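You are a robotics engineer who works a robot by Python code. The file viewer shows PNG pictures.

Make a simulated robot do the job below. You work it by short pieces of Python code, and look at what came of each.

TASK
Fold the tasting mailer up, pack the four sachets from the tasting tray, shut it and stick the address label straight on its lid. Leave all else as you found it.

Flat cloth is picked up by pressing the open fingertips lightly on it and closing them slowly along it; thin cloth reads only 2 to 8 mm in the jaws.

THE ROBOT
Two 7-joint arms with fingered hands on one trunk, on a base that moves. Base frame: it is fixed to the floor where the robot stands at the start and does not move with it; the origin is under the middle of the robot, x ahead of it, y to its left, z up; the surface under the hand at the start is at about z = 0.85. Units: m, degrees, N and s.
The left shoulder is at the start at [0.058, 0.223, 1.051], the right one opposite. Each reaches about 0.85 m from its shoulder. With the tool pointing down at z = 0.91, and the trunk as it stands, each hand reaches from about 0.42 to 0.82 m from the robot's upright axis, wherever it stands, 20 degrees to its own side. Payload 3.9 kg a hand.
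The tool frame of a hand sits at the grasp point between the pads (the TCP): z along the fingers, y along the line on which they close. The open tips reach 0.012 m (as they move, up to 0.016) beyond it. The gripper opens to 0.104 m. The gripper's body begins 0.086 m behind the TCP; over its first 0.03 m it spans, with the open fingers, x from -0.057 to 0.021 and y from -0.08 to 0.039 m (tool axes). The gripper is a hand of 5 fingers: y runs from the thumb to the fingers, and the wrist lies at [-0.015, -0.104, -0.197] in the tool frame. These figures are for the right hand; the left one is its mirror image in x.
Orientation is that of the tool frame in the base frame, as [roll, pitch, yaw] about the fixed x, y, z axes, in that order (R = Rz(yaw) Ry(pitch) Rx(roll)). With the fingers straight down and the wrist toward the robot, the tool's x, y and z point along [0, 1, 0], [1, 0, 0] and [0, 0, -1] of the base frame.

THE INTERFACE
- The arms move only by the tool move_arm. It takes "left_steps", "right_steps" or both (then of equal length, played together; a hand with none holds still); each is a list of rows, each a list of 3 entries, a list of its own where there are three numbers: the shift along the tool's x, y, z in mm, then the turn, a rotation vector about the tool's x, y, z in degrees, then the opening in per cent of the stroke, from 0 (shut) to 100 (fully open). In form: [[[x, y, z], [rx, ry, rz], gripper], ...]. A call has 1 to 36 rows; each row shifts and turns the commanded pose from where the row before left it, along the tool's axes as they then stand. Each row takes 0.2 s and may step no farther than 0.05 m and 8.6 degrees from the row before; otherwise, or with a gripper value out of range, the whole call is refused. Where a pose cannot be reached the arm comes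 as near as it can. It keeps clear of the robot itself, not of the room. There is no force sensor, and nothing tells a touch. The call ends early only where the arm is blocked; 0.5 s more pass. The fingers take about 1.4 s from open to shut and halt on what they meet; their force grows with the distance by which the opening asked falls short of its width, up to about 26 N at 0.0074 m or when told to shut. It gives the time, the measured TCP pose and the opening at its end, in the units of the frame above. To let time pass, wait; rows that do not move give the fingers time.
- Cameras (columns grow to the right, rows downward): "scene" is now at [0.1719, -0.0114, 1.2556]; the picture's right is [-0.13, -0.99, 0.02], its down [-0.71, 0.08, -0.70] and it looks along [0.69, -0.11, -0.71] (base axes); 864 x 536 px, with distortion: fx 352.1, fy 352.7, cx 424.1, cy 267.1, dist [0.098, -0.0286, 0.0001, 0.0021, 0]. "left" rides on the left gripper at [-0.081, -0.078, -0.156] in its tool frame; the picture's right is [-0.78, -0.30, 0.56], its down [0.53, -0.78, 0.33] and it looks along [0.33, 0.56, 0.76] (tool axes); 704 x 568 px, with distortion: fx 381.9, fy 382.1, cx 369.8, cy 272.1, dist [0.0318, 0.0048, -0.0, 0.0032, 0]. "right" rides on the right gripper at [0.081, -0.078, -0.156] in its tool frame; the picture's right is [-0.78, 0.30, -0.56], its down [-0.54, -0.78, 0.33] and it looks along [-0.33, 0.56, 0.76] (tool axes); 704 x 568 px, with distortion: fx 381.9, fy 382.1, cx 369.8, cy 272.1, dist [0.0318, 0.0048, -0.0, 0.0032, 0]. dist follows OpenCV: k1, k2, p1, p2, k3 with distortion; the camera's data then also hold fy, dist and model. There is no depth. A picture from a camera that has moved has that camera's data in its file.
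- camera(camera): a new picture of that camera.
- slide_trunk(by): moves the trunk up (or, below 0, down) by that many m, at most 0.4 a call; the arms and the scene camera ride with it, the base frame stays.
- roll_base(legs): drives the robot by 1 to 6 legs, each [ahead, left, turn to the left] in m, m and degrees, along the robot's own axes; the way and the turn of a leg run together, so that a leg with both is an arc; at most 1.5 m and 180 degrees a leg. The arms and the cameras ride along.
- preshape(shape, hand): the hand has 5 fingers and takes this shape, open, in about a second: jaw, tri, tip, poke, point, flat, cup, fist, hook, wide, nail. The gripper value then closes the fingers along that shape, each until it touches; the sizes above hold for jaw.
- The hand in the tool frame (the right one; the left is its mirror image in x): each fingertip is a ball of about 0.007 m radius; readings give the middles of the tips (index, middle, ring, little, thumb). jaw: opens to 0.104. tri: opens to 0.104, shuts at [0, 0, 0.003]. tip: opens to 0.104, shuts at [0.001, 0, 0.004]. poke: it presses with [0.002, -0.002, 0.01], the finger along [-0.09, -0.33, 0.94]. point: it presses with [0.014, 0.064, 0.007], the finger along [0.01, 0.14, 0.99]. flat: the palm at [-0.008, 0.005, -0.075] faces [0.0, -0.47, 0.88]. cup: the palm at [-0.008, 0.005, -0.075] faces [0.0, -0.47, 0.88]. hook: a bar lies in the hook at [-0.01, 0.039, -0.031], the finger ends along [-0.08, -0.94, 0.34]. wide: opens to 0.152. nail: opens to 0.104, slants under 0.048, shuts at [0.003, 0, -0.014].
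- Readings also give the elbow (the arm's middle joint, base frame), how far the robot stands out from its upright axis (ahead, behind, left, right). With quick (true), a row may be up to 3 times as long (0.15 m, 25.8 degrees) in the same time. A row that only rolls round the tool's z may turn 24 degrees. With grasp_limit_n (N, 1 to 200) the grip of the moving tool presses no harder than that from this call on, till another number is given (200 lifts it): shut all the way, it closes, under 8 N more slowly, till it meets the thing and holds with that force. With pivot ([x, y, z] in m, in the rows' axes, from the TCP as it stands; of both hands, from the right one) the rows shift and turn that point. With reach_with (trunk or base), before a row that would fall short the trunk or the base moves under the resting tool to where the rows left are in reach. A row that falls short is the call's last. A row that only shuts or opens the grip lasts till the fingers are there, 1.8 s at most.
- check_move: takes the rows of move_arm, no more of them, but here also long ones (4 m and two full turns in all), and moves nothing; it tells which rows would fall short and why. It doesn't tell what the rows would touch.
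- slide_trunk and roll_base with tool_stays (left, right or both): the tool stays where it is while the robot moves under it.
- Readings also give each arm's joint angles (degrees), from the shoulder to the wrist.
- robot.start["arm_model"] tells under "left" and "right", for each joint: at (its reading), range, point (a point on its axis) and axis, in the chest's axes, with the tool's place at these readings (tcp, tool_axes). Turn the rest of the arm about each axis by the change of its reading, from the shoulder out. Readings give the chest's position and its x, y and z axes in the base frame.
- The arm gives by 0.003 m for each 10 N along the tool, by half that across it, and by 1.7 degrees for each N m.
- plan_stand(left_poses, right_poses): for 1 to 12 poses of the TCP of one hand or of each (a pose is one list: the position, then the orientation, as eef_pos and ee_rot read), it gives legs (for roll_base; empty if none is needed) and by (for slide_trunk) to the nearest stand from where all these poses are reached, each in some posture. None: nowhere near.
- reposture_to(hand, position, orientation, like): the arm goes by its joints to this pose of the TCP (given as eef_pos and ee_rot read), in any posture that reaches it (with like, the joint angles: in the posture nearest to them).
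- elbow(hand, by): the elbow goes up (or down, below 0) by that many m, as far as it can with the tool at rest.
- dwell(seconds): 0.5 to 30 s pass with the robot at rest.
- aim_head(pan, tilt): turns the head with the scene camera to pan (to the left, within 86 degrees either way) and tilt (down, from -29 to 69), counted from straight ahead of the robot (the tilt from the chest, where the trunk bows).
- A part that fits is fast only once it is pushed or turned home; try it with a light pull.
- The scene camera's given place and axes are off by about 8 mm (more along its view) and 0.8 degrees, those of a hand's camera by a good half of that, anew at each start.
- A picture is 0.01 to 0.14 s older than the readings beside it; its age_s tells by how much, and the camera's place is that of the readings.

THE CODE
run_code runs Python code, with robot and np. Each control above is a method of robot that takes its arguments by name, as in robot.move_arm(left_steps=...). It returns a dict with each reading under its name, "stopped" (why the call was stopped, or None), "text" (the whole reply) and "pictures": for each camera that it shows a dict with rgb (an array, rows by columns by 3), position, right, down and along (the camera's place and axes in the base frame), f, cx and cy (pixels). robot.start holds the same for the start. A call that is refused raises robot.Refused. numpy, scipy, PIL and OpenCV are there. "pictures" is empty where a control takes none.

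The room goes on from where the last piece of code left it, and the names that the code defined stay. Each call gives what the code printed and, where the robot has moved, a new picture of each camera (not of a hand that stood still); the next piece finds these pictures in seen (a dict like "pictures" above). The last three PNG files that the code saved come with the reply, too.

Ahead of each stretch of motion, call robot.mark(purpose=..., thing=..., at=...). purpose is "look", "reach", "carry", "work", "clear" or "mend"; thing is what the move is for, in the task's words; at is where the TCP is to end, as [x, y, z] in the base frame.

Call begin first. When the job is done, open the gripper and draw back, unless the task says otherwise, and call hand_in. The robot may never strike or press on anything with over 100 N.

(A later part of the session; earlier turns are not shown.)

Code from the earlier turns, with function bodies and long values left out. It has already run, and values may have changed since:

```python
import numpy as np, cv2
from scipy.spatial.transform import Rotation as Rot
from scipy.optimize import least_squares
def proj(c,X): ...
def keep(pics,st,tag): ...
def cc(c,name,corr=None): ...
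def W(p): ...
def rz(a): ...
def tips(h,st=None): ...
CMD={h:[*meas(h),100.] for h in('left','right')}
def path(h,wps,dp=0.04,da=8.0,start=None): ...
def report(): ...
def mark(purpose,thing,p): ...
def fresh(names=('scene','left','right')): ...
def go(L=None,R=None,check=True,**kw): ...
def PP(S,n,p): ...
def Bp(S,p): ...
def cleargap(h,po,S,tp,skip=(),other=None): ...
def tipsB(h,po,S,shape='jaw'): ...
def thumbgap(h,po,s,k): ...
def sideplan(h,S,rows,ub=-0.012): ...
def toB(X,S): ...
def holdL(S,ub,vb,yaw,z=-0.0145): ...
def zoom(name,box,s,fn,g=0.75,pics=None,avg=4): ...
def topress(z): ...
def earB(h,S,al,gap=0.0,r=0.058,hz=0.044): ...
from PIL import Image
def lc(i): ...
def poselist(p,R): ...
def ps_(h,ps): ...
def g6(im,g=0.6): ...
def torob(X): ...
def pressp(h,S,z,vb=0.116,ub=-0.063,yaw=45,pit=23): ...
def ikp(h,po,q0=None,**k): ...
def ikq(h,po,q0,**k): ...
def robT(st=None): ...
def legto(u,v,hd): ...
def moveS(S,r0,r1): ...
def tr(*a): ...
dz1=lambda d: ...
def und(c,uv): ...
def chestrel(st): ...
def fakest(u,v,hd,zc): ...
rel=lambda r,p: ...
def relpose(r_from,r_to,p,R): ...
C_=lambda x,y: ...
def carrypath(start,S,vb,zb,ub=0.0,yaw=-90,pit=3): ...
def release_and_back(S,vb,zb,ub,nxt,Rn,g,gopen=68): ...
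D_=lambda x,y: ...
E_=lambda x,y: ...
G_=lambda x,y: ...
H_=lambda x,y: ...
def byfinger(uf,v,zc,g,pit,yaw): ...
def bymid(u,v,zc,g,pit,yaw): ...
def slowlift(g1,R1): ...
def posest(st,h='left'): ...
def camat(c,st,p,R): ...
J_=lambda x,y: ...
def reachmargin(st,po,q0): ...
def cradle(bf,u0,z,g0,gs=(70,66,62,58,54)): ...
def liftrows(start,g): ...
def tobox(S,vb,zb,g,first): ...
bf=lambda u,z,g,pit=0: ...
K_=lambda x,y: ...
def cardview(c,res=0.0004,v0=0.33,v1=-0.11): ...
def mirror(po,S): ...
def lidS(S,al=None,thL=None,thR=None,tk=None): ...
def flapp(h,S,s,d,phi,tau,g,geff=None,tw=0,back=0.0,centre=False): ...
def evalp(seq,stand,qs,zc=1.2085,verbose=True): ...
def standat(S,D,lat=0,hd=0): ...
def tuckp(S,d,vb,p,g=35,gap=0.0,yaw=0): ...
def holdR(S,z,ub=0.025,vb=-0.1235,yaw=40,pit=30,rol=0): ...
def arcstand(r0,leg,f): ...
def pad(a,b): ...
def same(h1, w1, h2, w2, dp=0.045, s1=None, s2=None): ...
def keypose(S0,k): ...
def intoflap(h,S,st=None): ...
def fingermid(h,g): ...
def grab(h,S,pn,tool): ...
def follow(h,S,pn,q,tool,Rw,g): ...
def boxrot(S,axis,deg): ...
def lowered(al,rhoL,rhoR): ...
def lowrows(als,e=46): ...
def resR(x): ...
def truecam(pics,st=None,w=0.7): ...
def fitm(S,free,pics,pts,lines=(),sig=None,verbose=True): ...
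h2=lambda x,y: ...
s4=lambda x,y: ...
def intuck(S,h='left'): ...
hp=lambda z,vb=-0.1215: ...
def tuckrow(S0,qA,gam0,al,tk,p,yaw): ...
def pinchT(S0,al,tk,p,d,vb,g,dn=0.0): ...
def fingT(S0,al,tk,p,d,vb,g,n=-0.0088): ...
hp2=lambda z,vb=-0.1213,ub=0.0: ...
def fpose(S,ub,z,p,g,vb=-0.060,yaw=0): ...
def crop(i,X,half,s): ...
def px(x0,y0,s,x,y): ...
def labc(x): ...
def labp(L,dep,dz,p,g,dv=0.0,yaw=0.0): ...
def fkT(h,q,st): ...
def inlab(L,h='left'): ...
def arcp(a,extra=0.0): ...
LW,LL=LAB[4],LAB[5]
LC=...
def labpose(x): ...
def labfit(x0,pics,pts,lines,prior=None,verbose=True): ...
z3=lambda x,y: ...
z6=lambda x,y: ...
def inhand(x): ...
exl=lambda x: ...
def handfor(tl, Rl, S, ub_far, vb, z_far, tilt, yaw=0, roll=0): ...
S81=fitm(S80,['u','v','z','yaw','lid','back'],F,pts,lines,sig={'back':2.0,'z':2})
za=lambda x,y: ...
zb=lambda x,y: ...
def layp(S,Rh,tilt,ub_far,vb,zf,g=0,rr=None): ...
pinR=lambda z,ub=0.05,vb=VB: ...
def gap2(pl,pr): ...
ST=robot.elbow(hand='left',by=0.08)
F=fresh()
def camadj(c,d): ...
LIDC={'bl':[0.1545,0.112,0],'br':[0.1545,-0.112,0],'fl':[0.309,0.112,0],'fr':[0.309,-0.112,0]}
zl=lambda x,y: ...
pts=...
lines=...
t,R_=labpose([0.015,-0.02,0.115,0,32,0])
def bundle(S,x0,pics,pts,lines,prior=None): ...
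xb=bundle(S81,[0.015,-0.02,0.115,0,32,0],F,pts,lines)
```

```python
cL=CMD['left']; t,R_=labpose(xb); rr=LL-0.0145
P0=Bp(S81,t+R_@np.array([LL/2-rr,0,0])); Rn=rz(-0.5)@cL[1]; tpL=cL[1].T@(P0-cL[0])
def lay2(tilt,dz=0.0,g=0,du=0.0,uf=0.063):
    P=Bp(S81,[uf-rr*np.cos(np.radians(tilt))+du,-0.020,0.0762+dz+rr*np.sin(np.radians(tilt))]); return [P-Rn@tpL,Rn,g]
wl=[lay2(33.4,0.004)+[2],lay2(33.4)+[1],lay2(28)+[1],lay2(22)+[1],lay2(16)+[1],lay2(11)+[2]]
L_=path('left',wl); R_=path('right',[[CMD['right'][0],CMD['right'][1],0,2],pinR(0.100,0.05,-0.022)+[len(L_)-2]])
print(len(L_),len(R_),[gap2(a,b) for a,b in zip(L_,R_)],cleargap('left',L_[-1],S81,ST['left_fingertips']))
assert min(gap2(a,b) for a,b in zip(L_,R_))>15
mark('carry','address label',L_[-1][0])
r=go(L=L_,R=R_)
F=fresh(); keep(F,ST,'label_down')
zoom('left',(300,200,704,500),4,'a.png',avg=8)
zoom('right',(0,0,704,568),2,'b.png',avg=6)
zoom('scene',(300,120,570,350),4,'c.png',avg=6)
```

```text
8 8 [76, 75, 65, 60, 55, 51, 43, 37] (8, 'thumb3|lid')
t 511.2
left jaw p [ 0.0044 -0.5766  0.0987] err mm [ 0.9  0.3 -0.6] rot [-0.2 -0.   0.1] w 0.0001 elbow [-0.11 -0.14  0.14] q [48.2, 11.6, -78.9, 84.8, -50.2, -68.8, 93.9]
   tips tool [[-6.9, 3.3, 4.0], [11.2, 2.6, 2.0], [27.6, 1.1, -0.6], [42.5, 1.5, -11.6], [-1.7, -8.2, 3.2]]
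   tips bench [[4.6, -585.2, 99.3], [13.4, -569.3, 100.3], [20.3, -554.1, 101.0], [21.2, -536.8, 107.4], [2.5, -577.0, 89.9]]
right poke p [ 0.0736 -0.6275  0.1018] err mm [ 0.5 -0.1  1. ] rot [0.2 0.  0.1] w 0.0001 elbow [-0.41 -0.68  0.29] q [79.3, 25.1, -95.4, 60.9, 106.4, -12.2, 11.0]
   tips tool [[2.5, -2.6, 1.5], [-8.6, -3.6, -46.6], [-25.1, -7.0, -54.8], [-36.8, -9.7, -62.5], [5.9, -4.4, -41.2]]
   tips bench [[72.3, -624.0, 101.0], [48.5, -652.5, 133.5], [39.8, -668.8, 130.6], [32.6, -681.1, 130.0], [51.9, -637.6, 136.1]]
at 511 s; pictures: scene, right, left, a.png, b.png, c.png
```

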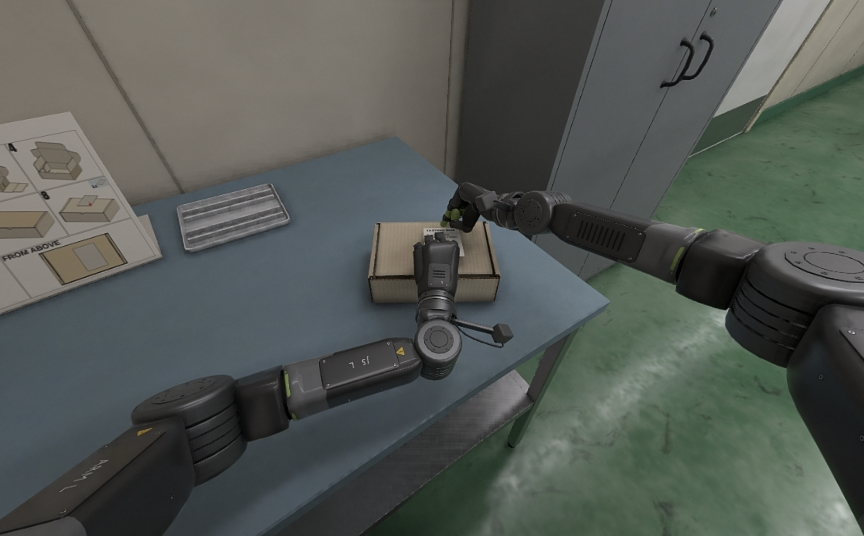

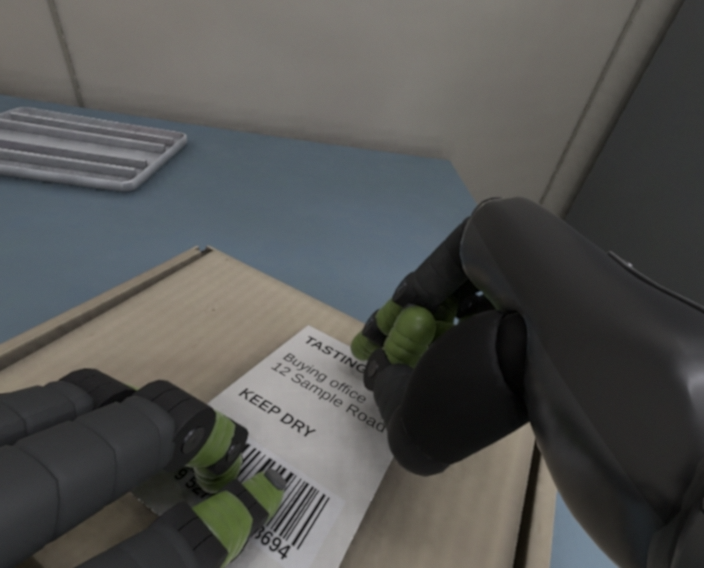

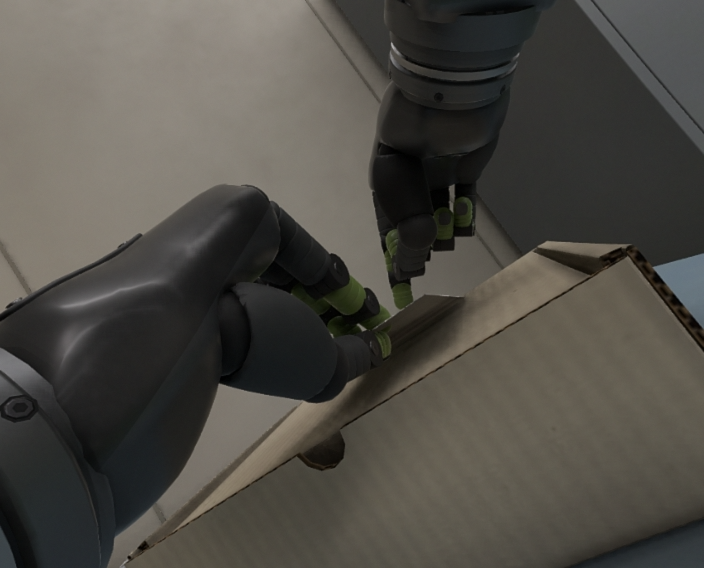

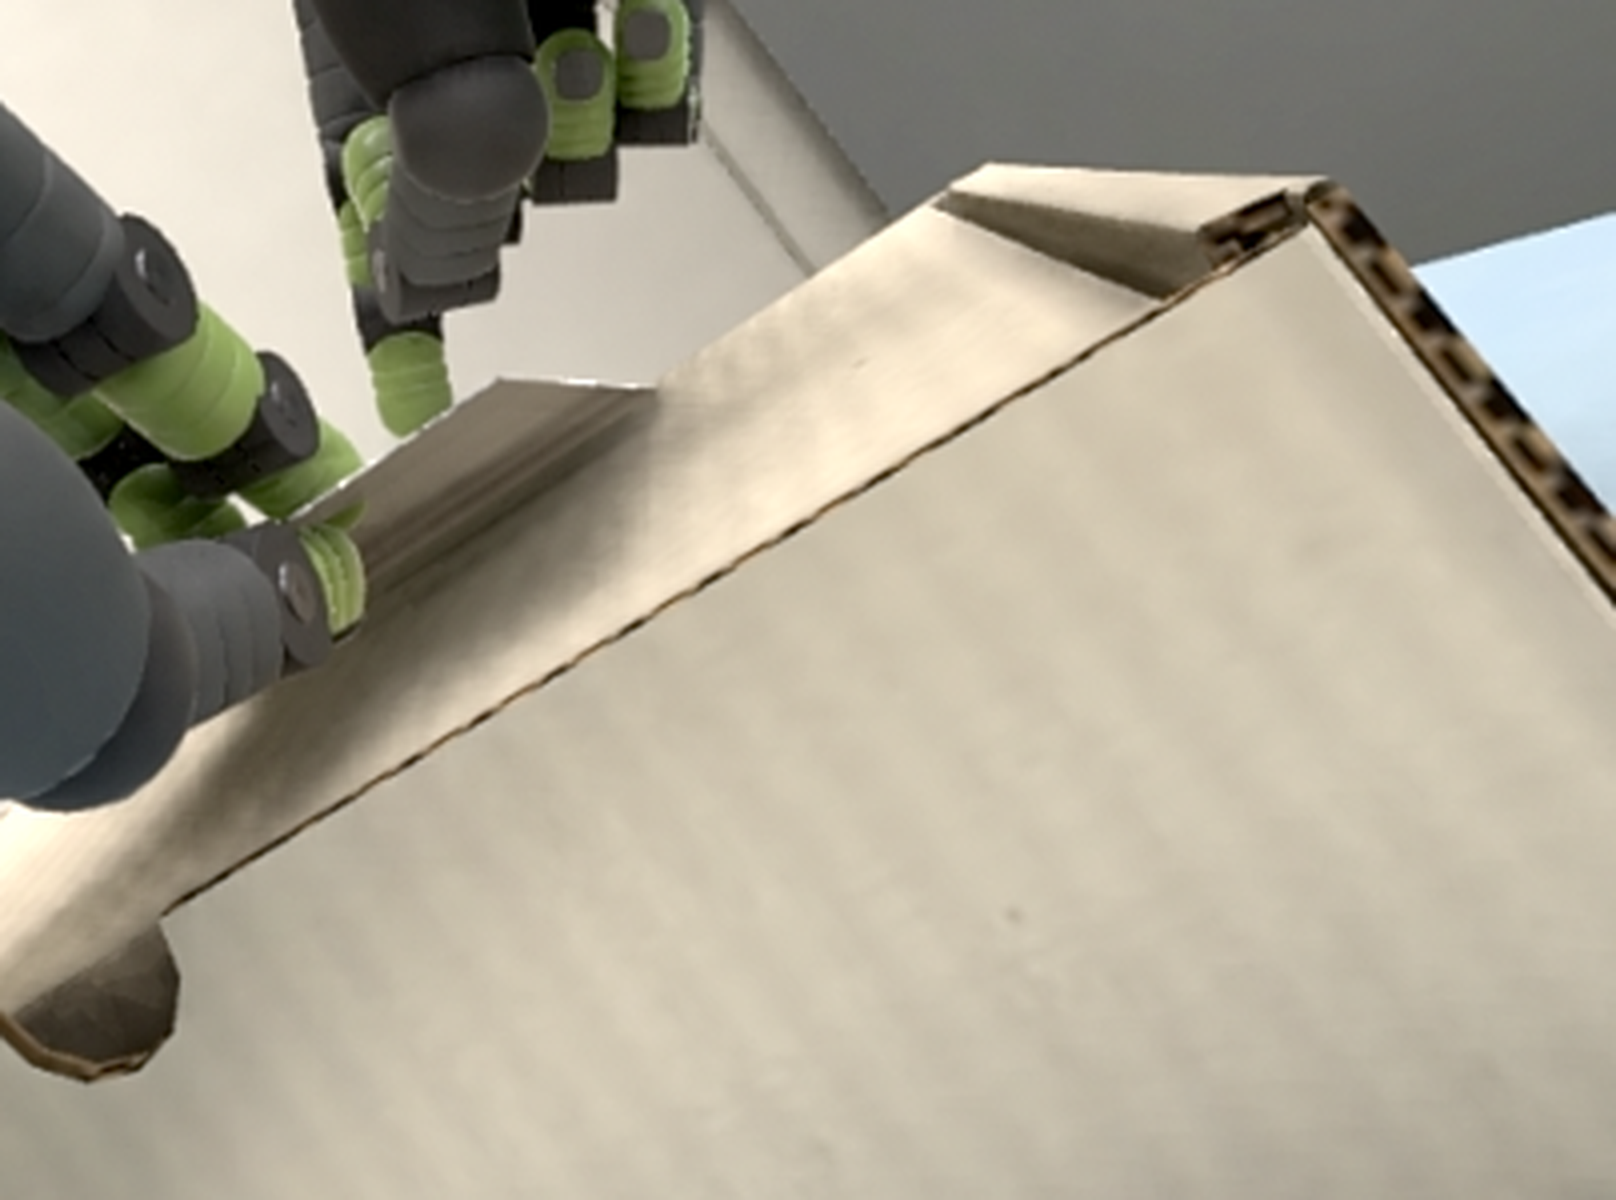

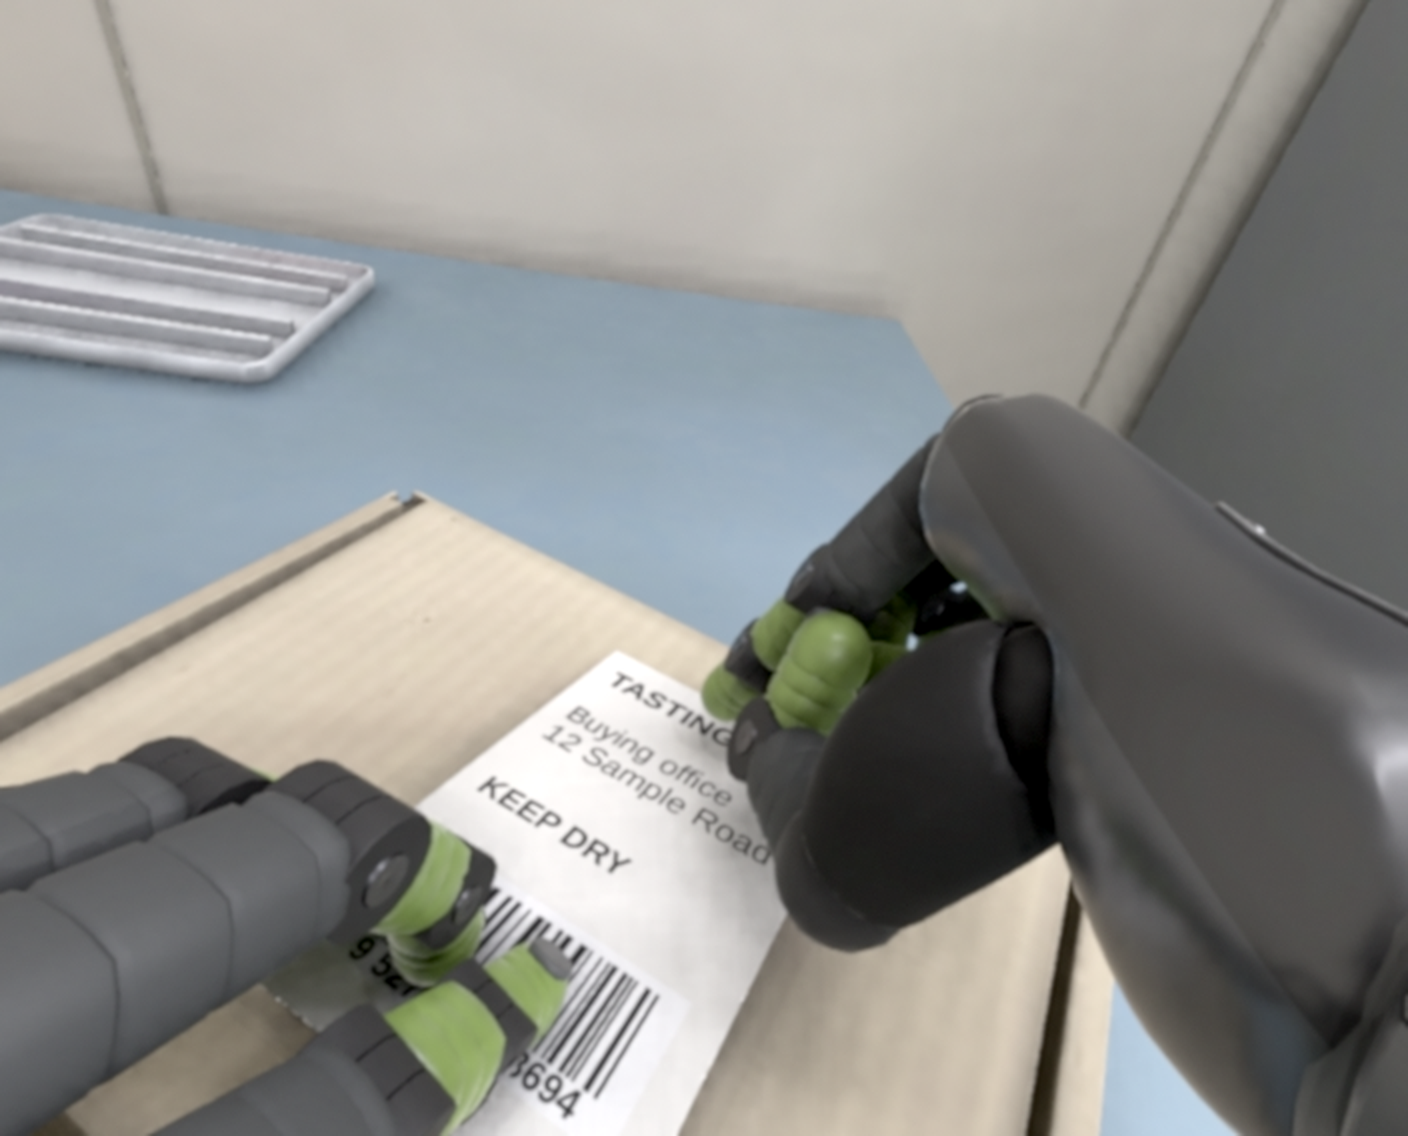

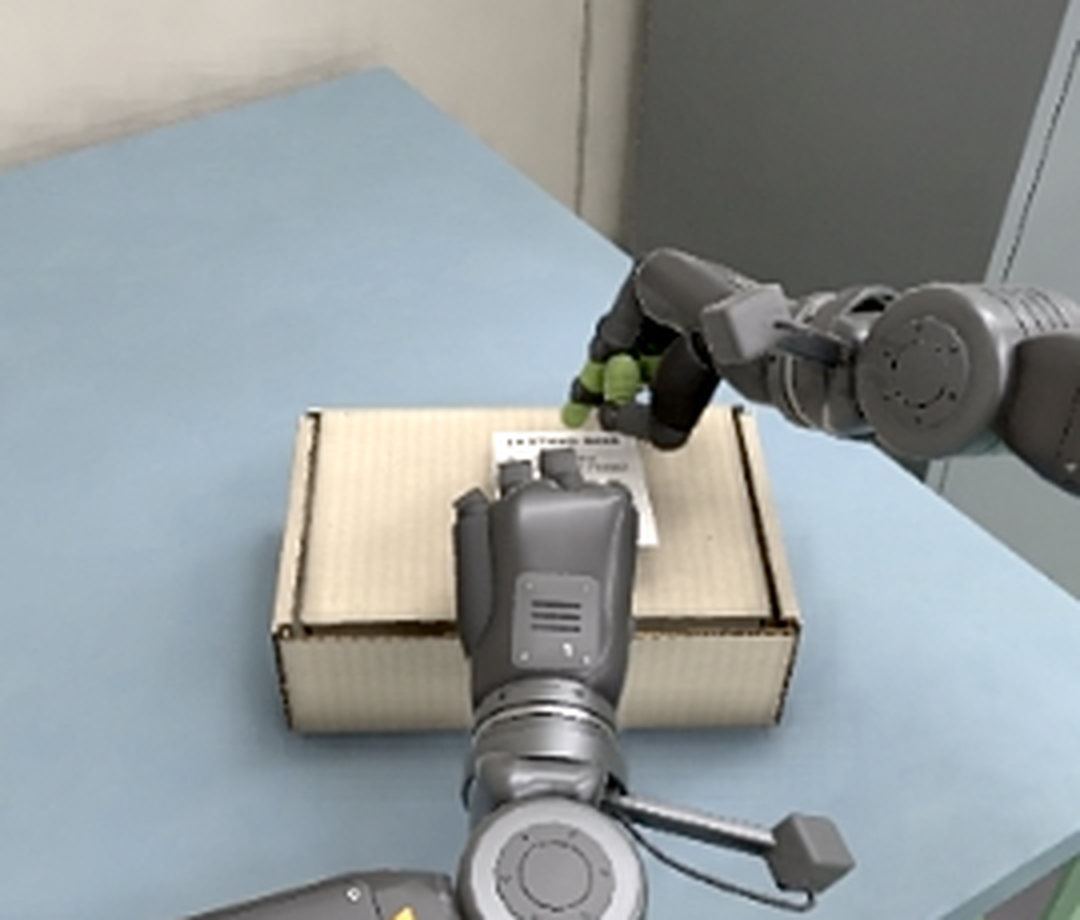

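```python
pts=[('left','FR',zl(497,378)),('left','BR',zl(660,388)),('left','br',zl(932,205)),
('right','BL',h2(617,651)),('right','bl',h2(418,492)),
('scene','FR',s4(658,545)),('scene','BL',s4(493,432)),('scene','bl',s4(319,413)),('scene','br',s4(729,407)),('scene','fl',s4(302,623)),('scene','fr',s4(771,615))]
lines=[('left','FL','FR',zl(320,494)),('left','bl','br',zl(700,358)),('left','br','fr',zl(1150,296)),
('right','FL','BL',h2(425,801)),('right','FL','FR',h2(300,1015)),('right','BL','BR',h2(700,693)),('right','FR','BR',h2(780,921)),('right','FR','BR',h2(681,1130)),('right','bl','br',h2(600,583)),('right','bl','br',h2(720,646)),('right','br','fr',h2(1070,890)),('right','br','fr',h2(1029,1130)),('right','bl','fl',h2(0,742)),
('scene','BL','BR',s4(600,430)),('scene','FR','BR',s4(645,480))]
xb=bundle(S81,[0.006,-0.02,0.087,0,11,0],F,pts,lines)
print(np.round(toB(W(np.array(tips('left'))),S81)*1000,1).tolist(), np.round(toB(W(np.array(tips('right'))),S81)*1000,1)[0])
```

```text
label [0.0112, -0.0187, 0.0854, 0.0375, 11.3335, -2.4399] sd [0.7, 0.4, 0.5, 0.3, 0.3, 0.5]
[-1.0, -2.0, 1.4, 1.5, -0.5, 0.7, -0.4, -0.4, 2.3, 3.4, -0.6, -1.2, -0.7, 1.3, 1.4, -0.2, -0.0, -0.0, 0.5, -0.2, 0.5, 0.1, -1.8, 1.8, 0.2, 0.1, -0.5, 2.1, -1.5, 0.5, -1.7, 0.9, -1.7, 0.5, -0.7, -0.0, 0.9]
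left [-1.  -2.3  1.2 -0.3  0.7  0.4]
right [ 2.6  0.3  0.8  0.2  0.9 -0.4]
scene [ 0.9 -1.2 -0.5 -0.1  0.1  0. ]
{'FL': [-45.8, 19.6, 95.2], 'FR': [-45.1, -57.1, 98.4], 'BL': [67.5, 19.7, 72.5], 'BR': [68.2, -57.0, 75.7]}
[[-29.8, -26.1, 99.3], [-30.9, -7.9, 100.3], [-32.9, 8.6, 101.0], [-41.3, 23.8, 107.4], [-36.0, -20.2, 89.9]] [ 48.1 -23.3 101. ]
at 511 s; pictures: none, as the robot has not moved
```

```python
pin=lambda z: pinR(z,0.054,-0.019)
mark('work','address label',pin(0.0835)[0])
r=go(R=path('right',[pin(0.091)+[1],pin(0.0835)+[2]]),quiet=True); report()
zoom('right',(150,280,500,568),3,'a.png',avg=3)
c=CMD['left']; bk=lambda du,dz,g:[c[0]+rz(S81['yaw'])@np.array([du,0,dz]),c[1],g]
L_=path('left',[bk(0,0.002,8)+[1],bk(-0.002,0.004,16)+[1],bk(-0.009,0.005,20)+[1],bk(-0.019,0.006,22)+[1],bk(-0.032,0.010,26)+[1]])
R_=path('right',[pin(0.0835)+[1],pin(0.083)+[1],pin(0.082)+[1],pin(0.081)+[1],pin(0.0805)+[1]])
print([cleargap('left',w,S81,'jaw') for w in L_])
```

```text
left jaw p [ 0.0044 -0.5766  0.0988] err mm [ 0.9  0.3 -0.5] rot [-0.2 -0.   0.1] w 0.0001 elbow [-0.11 -0.14  0.14] q [48.2, 11.6, -78.9, 84.8, -50.2, -68.8, 93.9]
   tips tool [[-6.3, 3.0, 3.9], [10.3, 2.8, 2.6], [27.6, 1.1, -0.6], [42.5, 1.5, -11.6], [-1.7, -8.2, 3.2]]
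   tips bench [[4.8, -584.6, 99.2], [13.3, -570.4, 100.3], [20.3, -554.1, 101.1], [21.2, -536.8, 107.5], [2.5, -577.0, 90.0]]
right poke p [ 0.0775 -0.6287  0.0865] err mm [-0.6 -1.8  2.2] rot [0.1 0.  0. ] w 0.0001 elbow [-0.4  -0.67  0.27] q [75.8, 23.5, -91.2, 57.6, 107.8, -13.4, 5.4]
   tips tool [[2.5, -2.6, 1.5], [-8.6, -3.6, -46.6], [-25.1, -7.0, -54.8], [-36.8, -9.7, -62.5], [5.9, -4.4, -41.2]]
   tips bench [[76.2, -625.2, 85.7], [52.3, -653.7, 118.1], [43.7, -670.1, 115.3], [36.4, -682.3, 114.7], [55.7, -638.8, 120.8]]
[(5, 'thumb3|lid'), (4, 'thumb3|lid'), (3, 'thumb3|lid'), (4, 'thumb3|lid'), (7, 'thumb3|lid')]
at 512 s; pictures: scene, right, a.png
```

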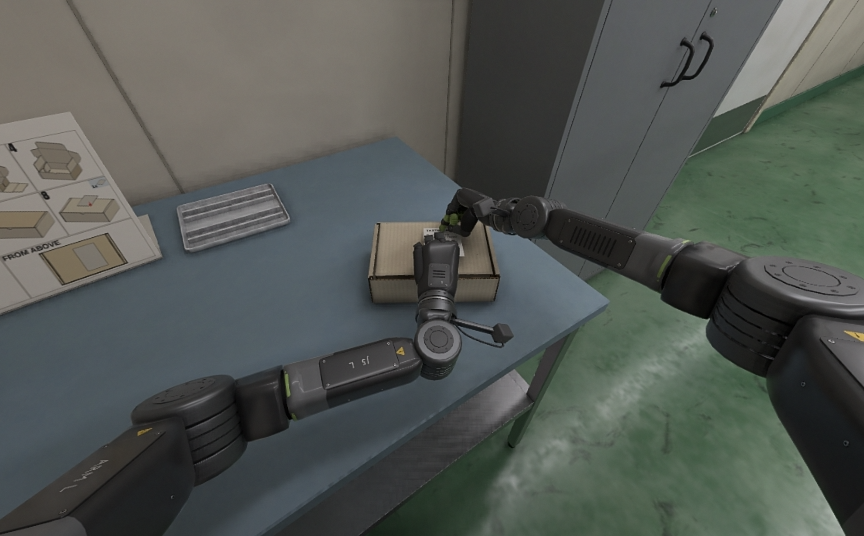

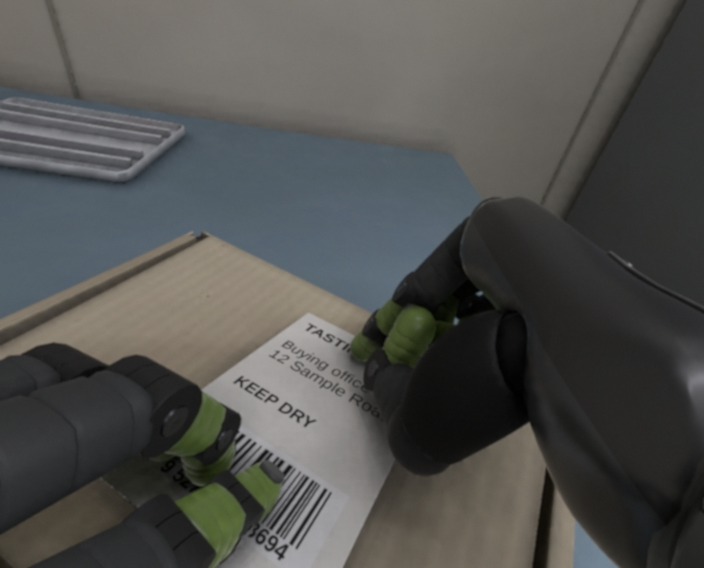

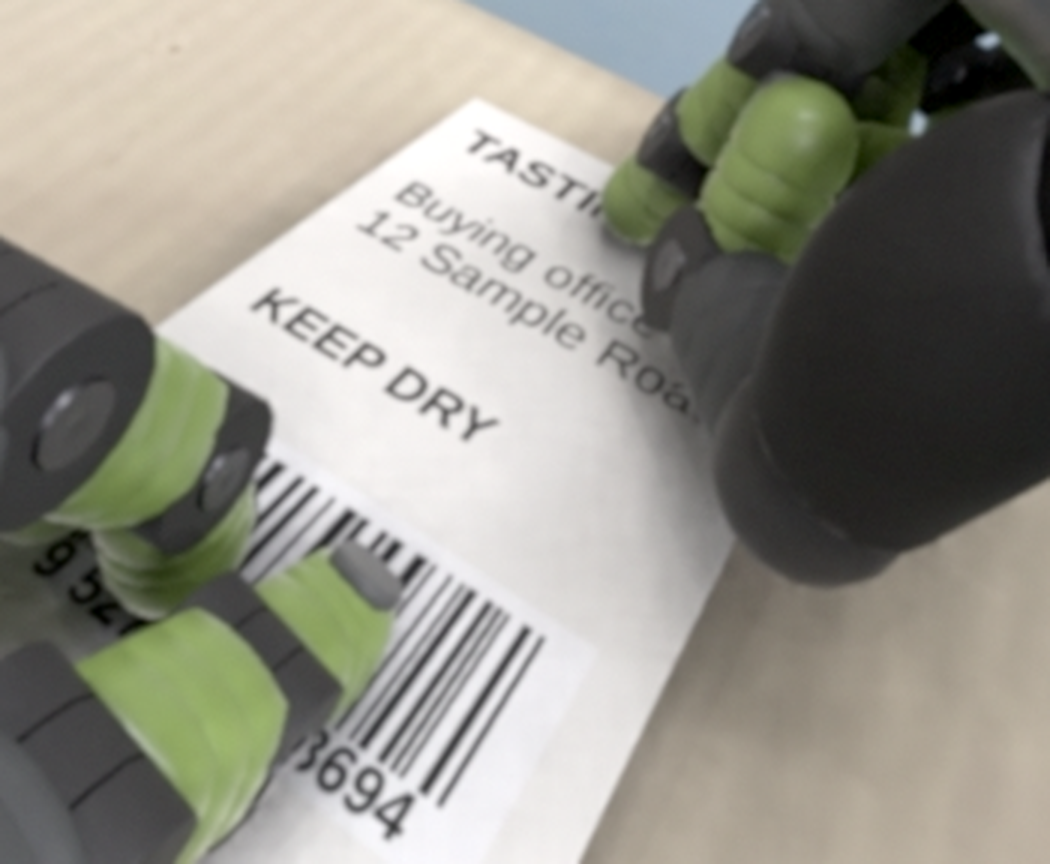

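```python
L_=path('left',[bk(0,0.0,0)+[1],bk(0,0.002,8)+[1],bk(-0.002,0.004,16)+[1],bk(-0.009,0.005,20)+[1],bk(-0.019,0.006,22)+[1],bk(-0.032,0.010,26)+[1]])
R_=path('right',[pin(0.082)+[1],pin(0.0818)+[1],pin(0.0815)+[1],pin(0.081)+[1],pin(0.0805)+[1],pin(0.080)+[1]])
mark('clear','address label',L_[-1][0])
r=go(L=L_,R=R_)
F=fresh(); keep(F,ST,'label_rel')
zoom('left',(300,200,704,500),4,'a.png',avg=8)
zoom('right',(0,0,704,568),2,'b.png',avg=6)
zoom('scene',(300,120,570,350),4,'c.png',avg=6)
```

```text
t 514.7
left jaw p [-0.0238 -0.5609  0.1107] err mm [-0.2 -0.8  1.4] rot [-0.1 -0.   0.1] w 0.0246 elbow [-0.12 -0.13  0.14] q [46.9, 13.0, -79.8, 92.2, -49.8, -73.4, 90.0]
   tips tool [[-6.5, 20.9, 4.1], [11.1, 19.9, 3.7], [26.8, 20.2, 1.5], [42.9, 22.6, -11.7], [0.3, -22.2, 3.0]]
   tips bench [[-16.4, -574.8, 126.4], [-6.9, -560.0, 126.4], [0.6, -546.2, 128.3], [1.4, -527.4, 137.7], [-30.3, -555.1, 90.1]]
right poke p [ 0.0774 -0.6279  0.0853] err mm [-0.7 -0.9  4.5] rot [ 0.   0.2 -0.1] w 0.0001 elbow [-0.4  -0.67  0.28] q [75.2, 23.4, -90.4, 57.2, 107.9, -13.4, 4.5]
   tips tool [[2.6, 2.2, 3.9], [-8.6, -3.6, -46.6], [-25.1, -7.0, -54.8], [-36.8, -9.7, -62.5], [6.6, -2.7, -41.0]]
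   tips bench [[81.4, -624.8, 84.3], [52.2, -652.9, 116.8], [43.6, -669.3, 113.9], [36.3, -681.6, 113.3], [57.2, -637.9, 120.3]]
at 515 s; pictures: scene, left, a.png, b.png, c.png
```

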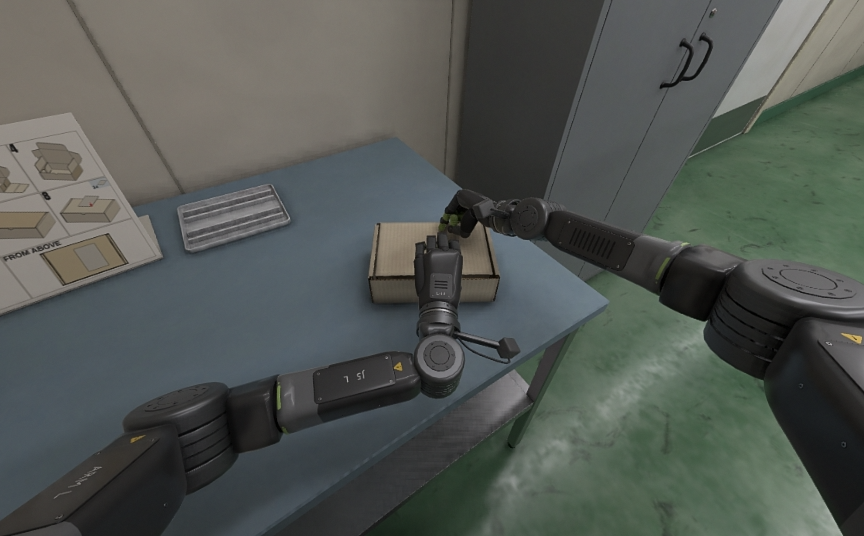

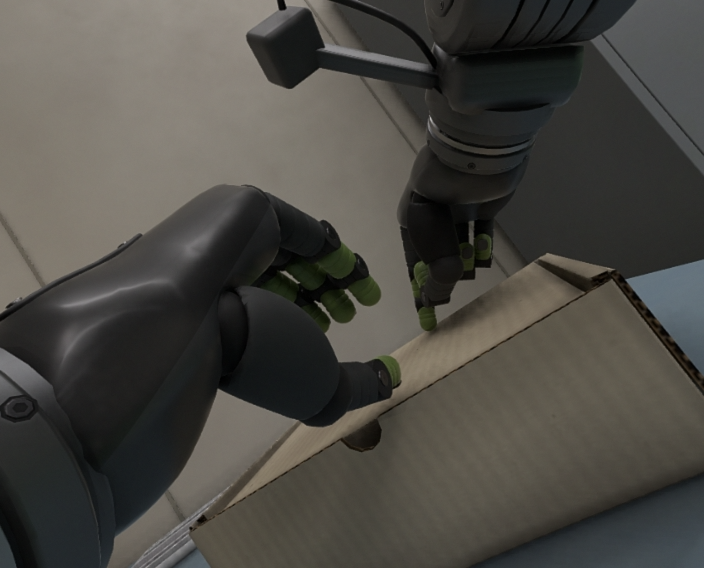

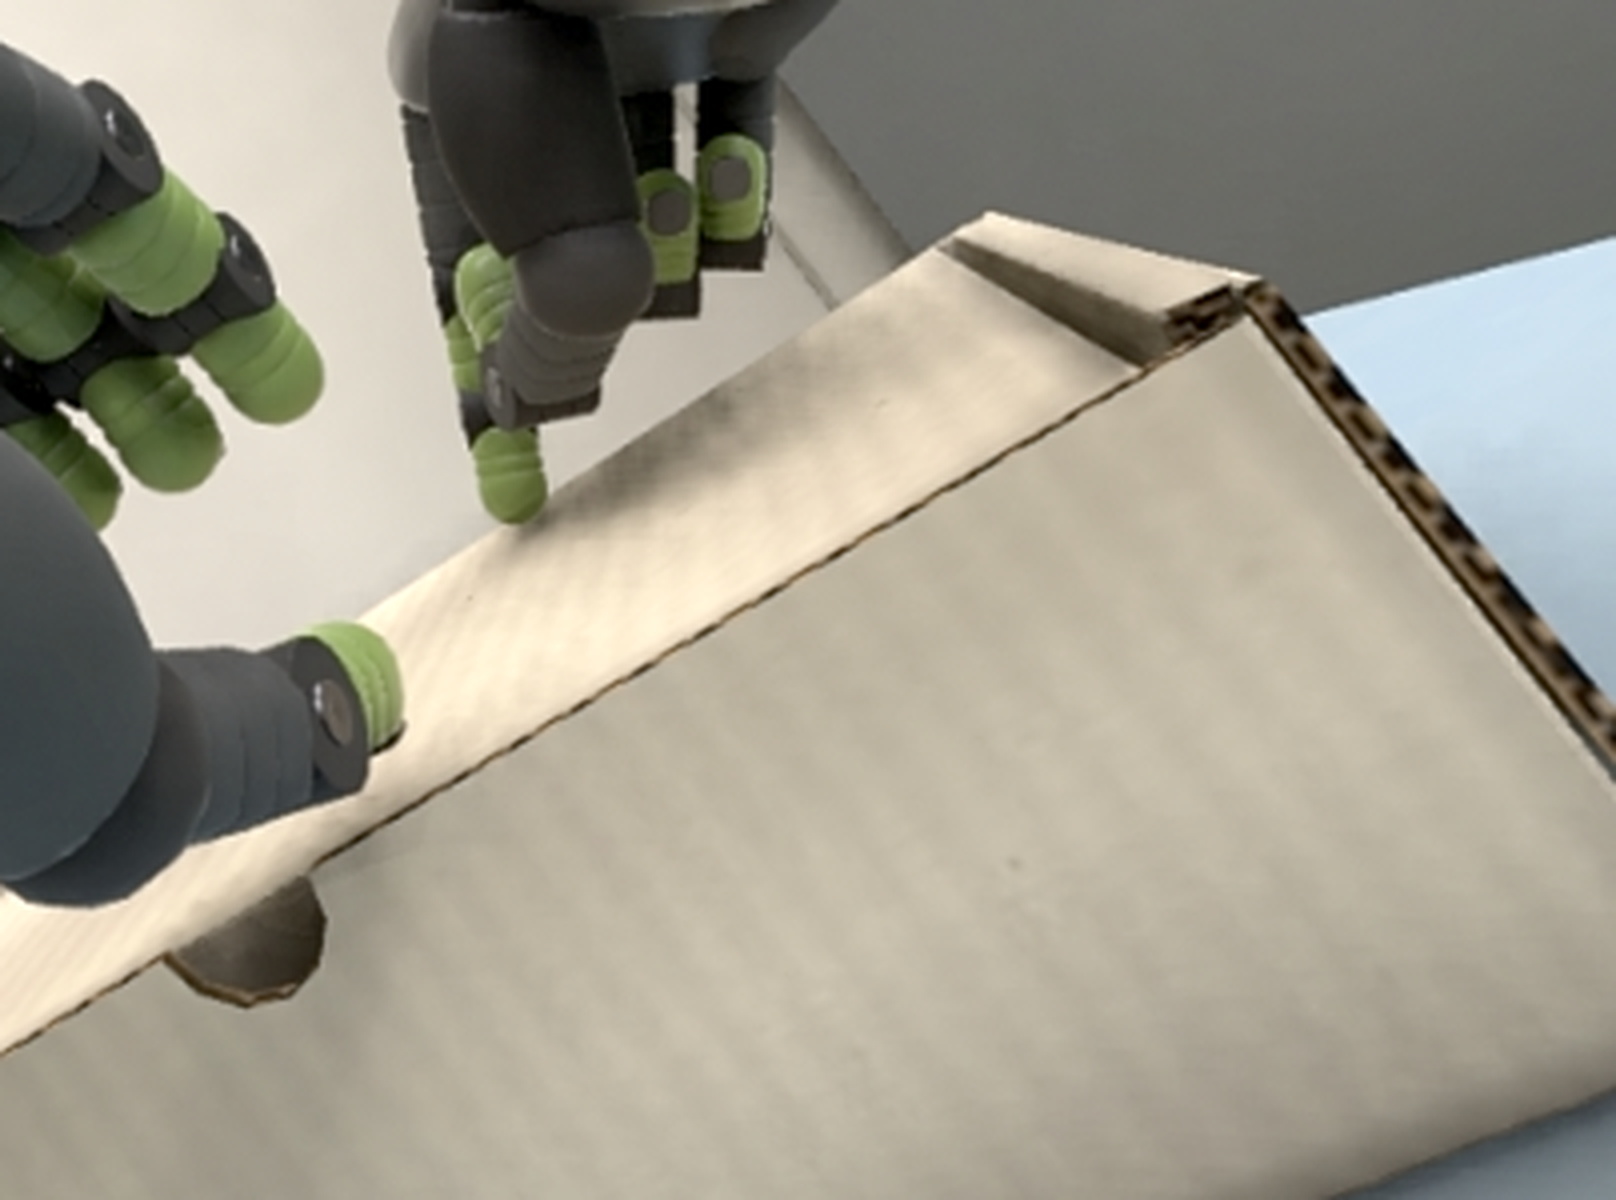

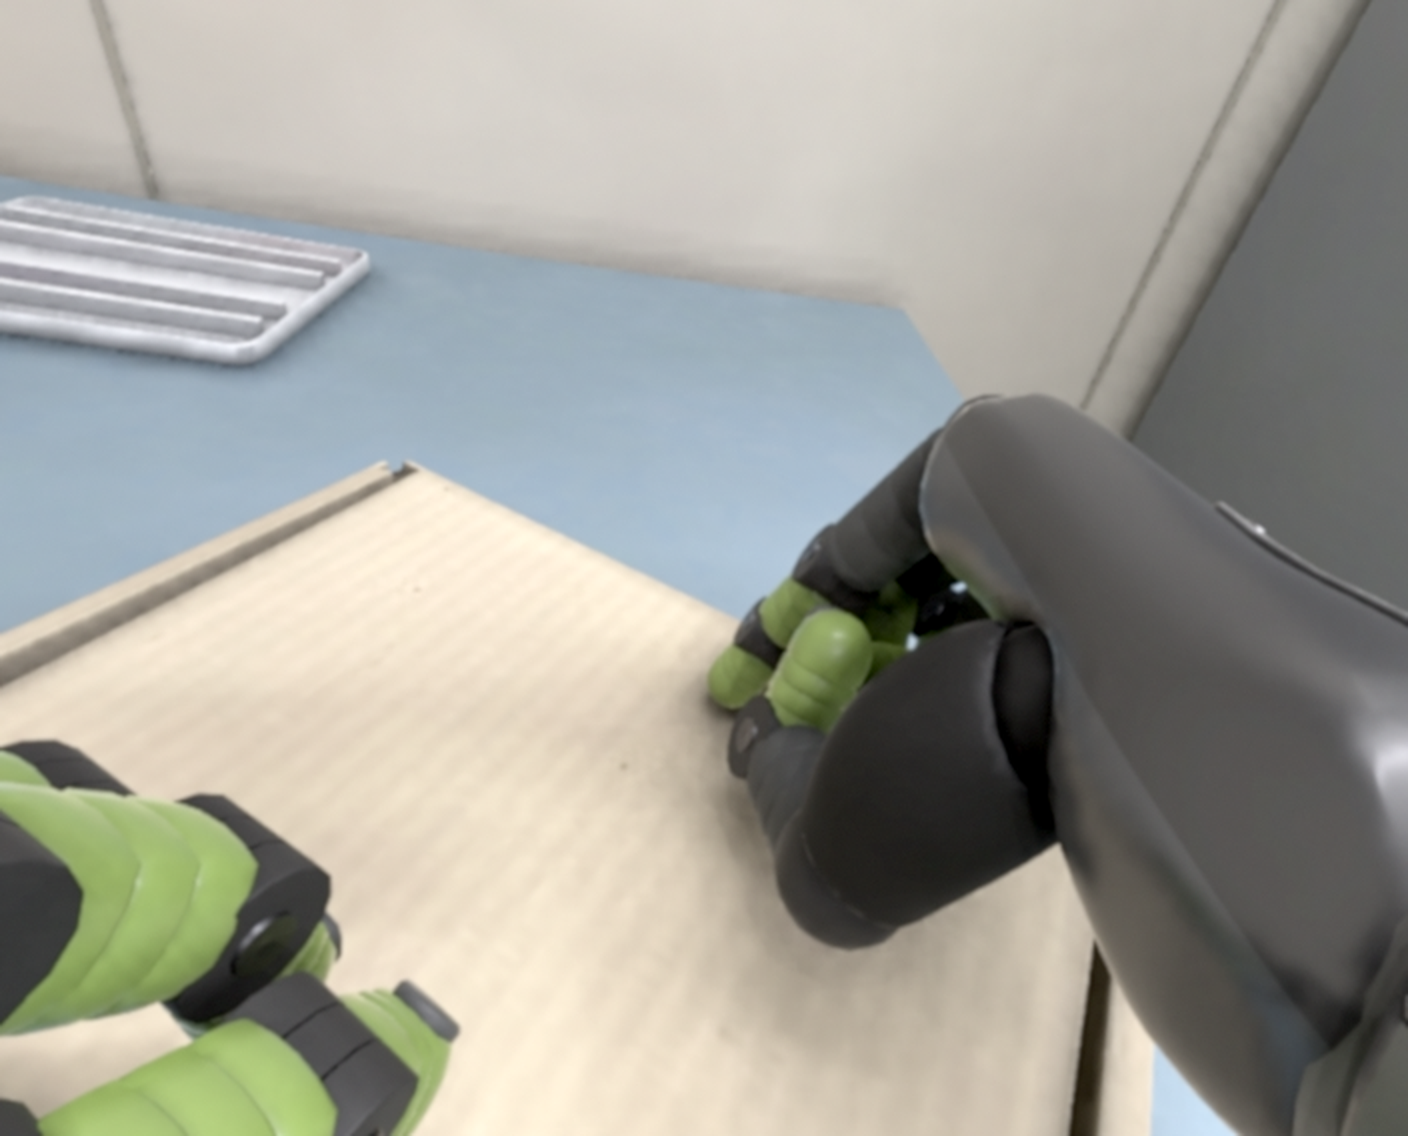

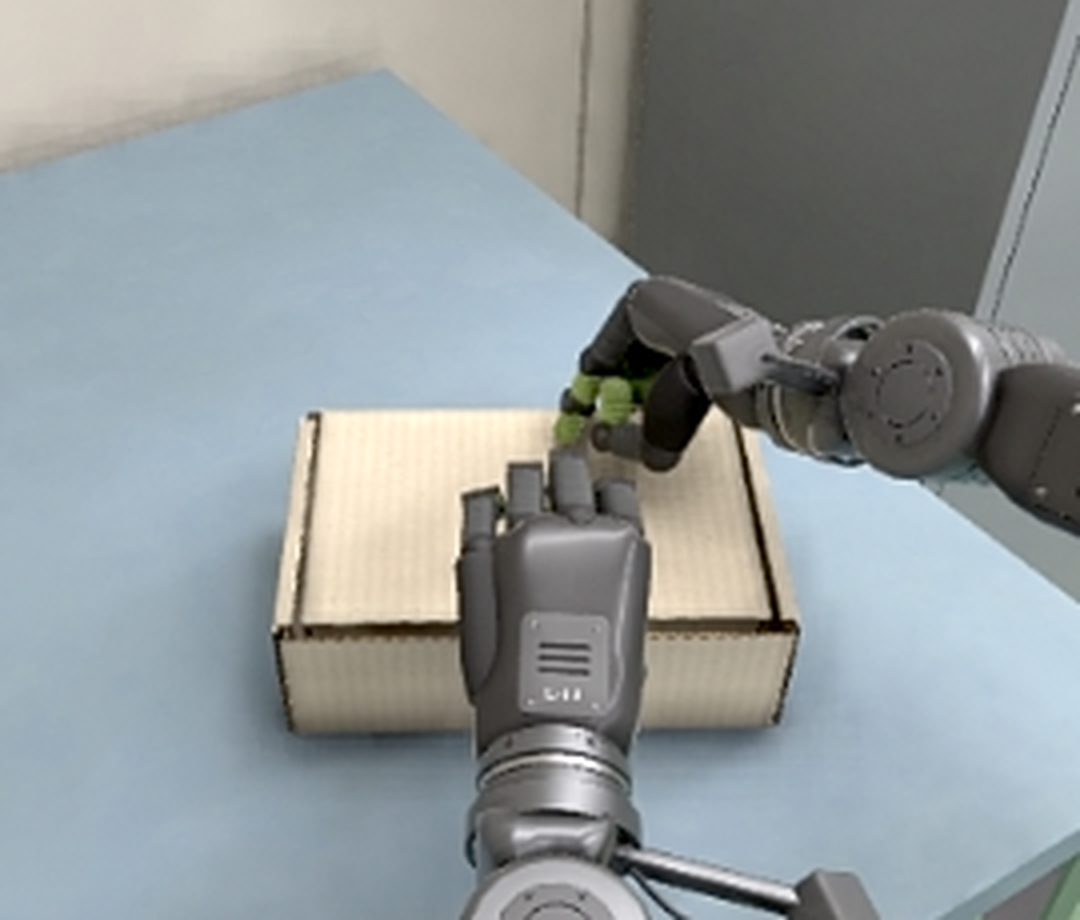

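```python
def avgim(name,n=12): return np.mean([robot.camera(camera=name)['pictures'][name]['rgb'].astype(float) for _ in range(n)],0)
IR=avgim('right'); IL=avgim('left'); IS=avgim('scene')
def enh(im,box,s,lo=5,hi=99.8,g=1.0):
    a=im[box[1]:box[3],box[0]:box[2]]; l,h=np.percentile(a,lo),np.percentile(a,hi); a=np.clip((a-l)/(h-l),0,1)**g*255
    return Image.fromarray(a.astype(np.uint8)).resize(((box[2]-box[0])*s,(box[3]-box[1])*s),Image.LANCZOS)
enh(IR,(0,220,620,568),2,45,99.8).save('a.png')
enh(IL,(170,230,660,568),3,2,99.8).save('b.png')
enh(IS,(0,0,864,536),2,0.3,99.8,0.75).save('c.png')
```

```text
at 515 s; pictures: a.png, b.png, c.png
```

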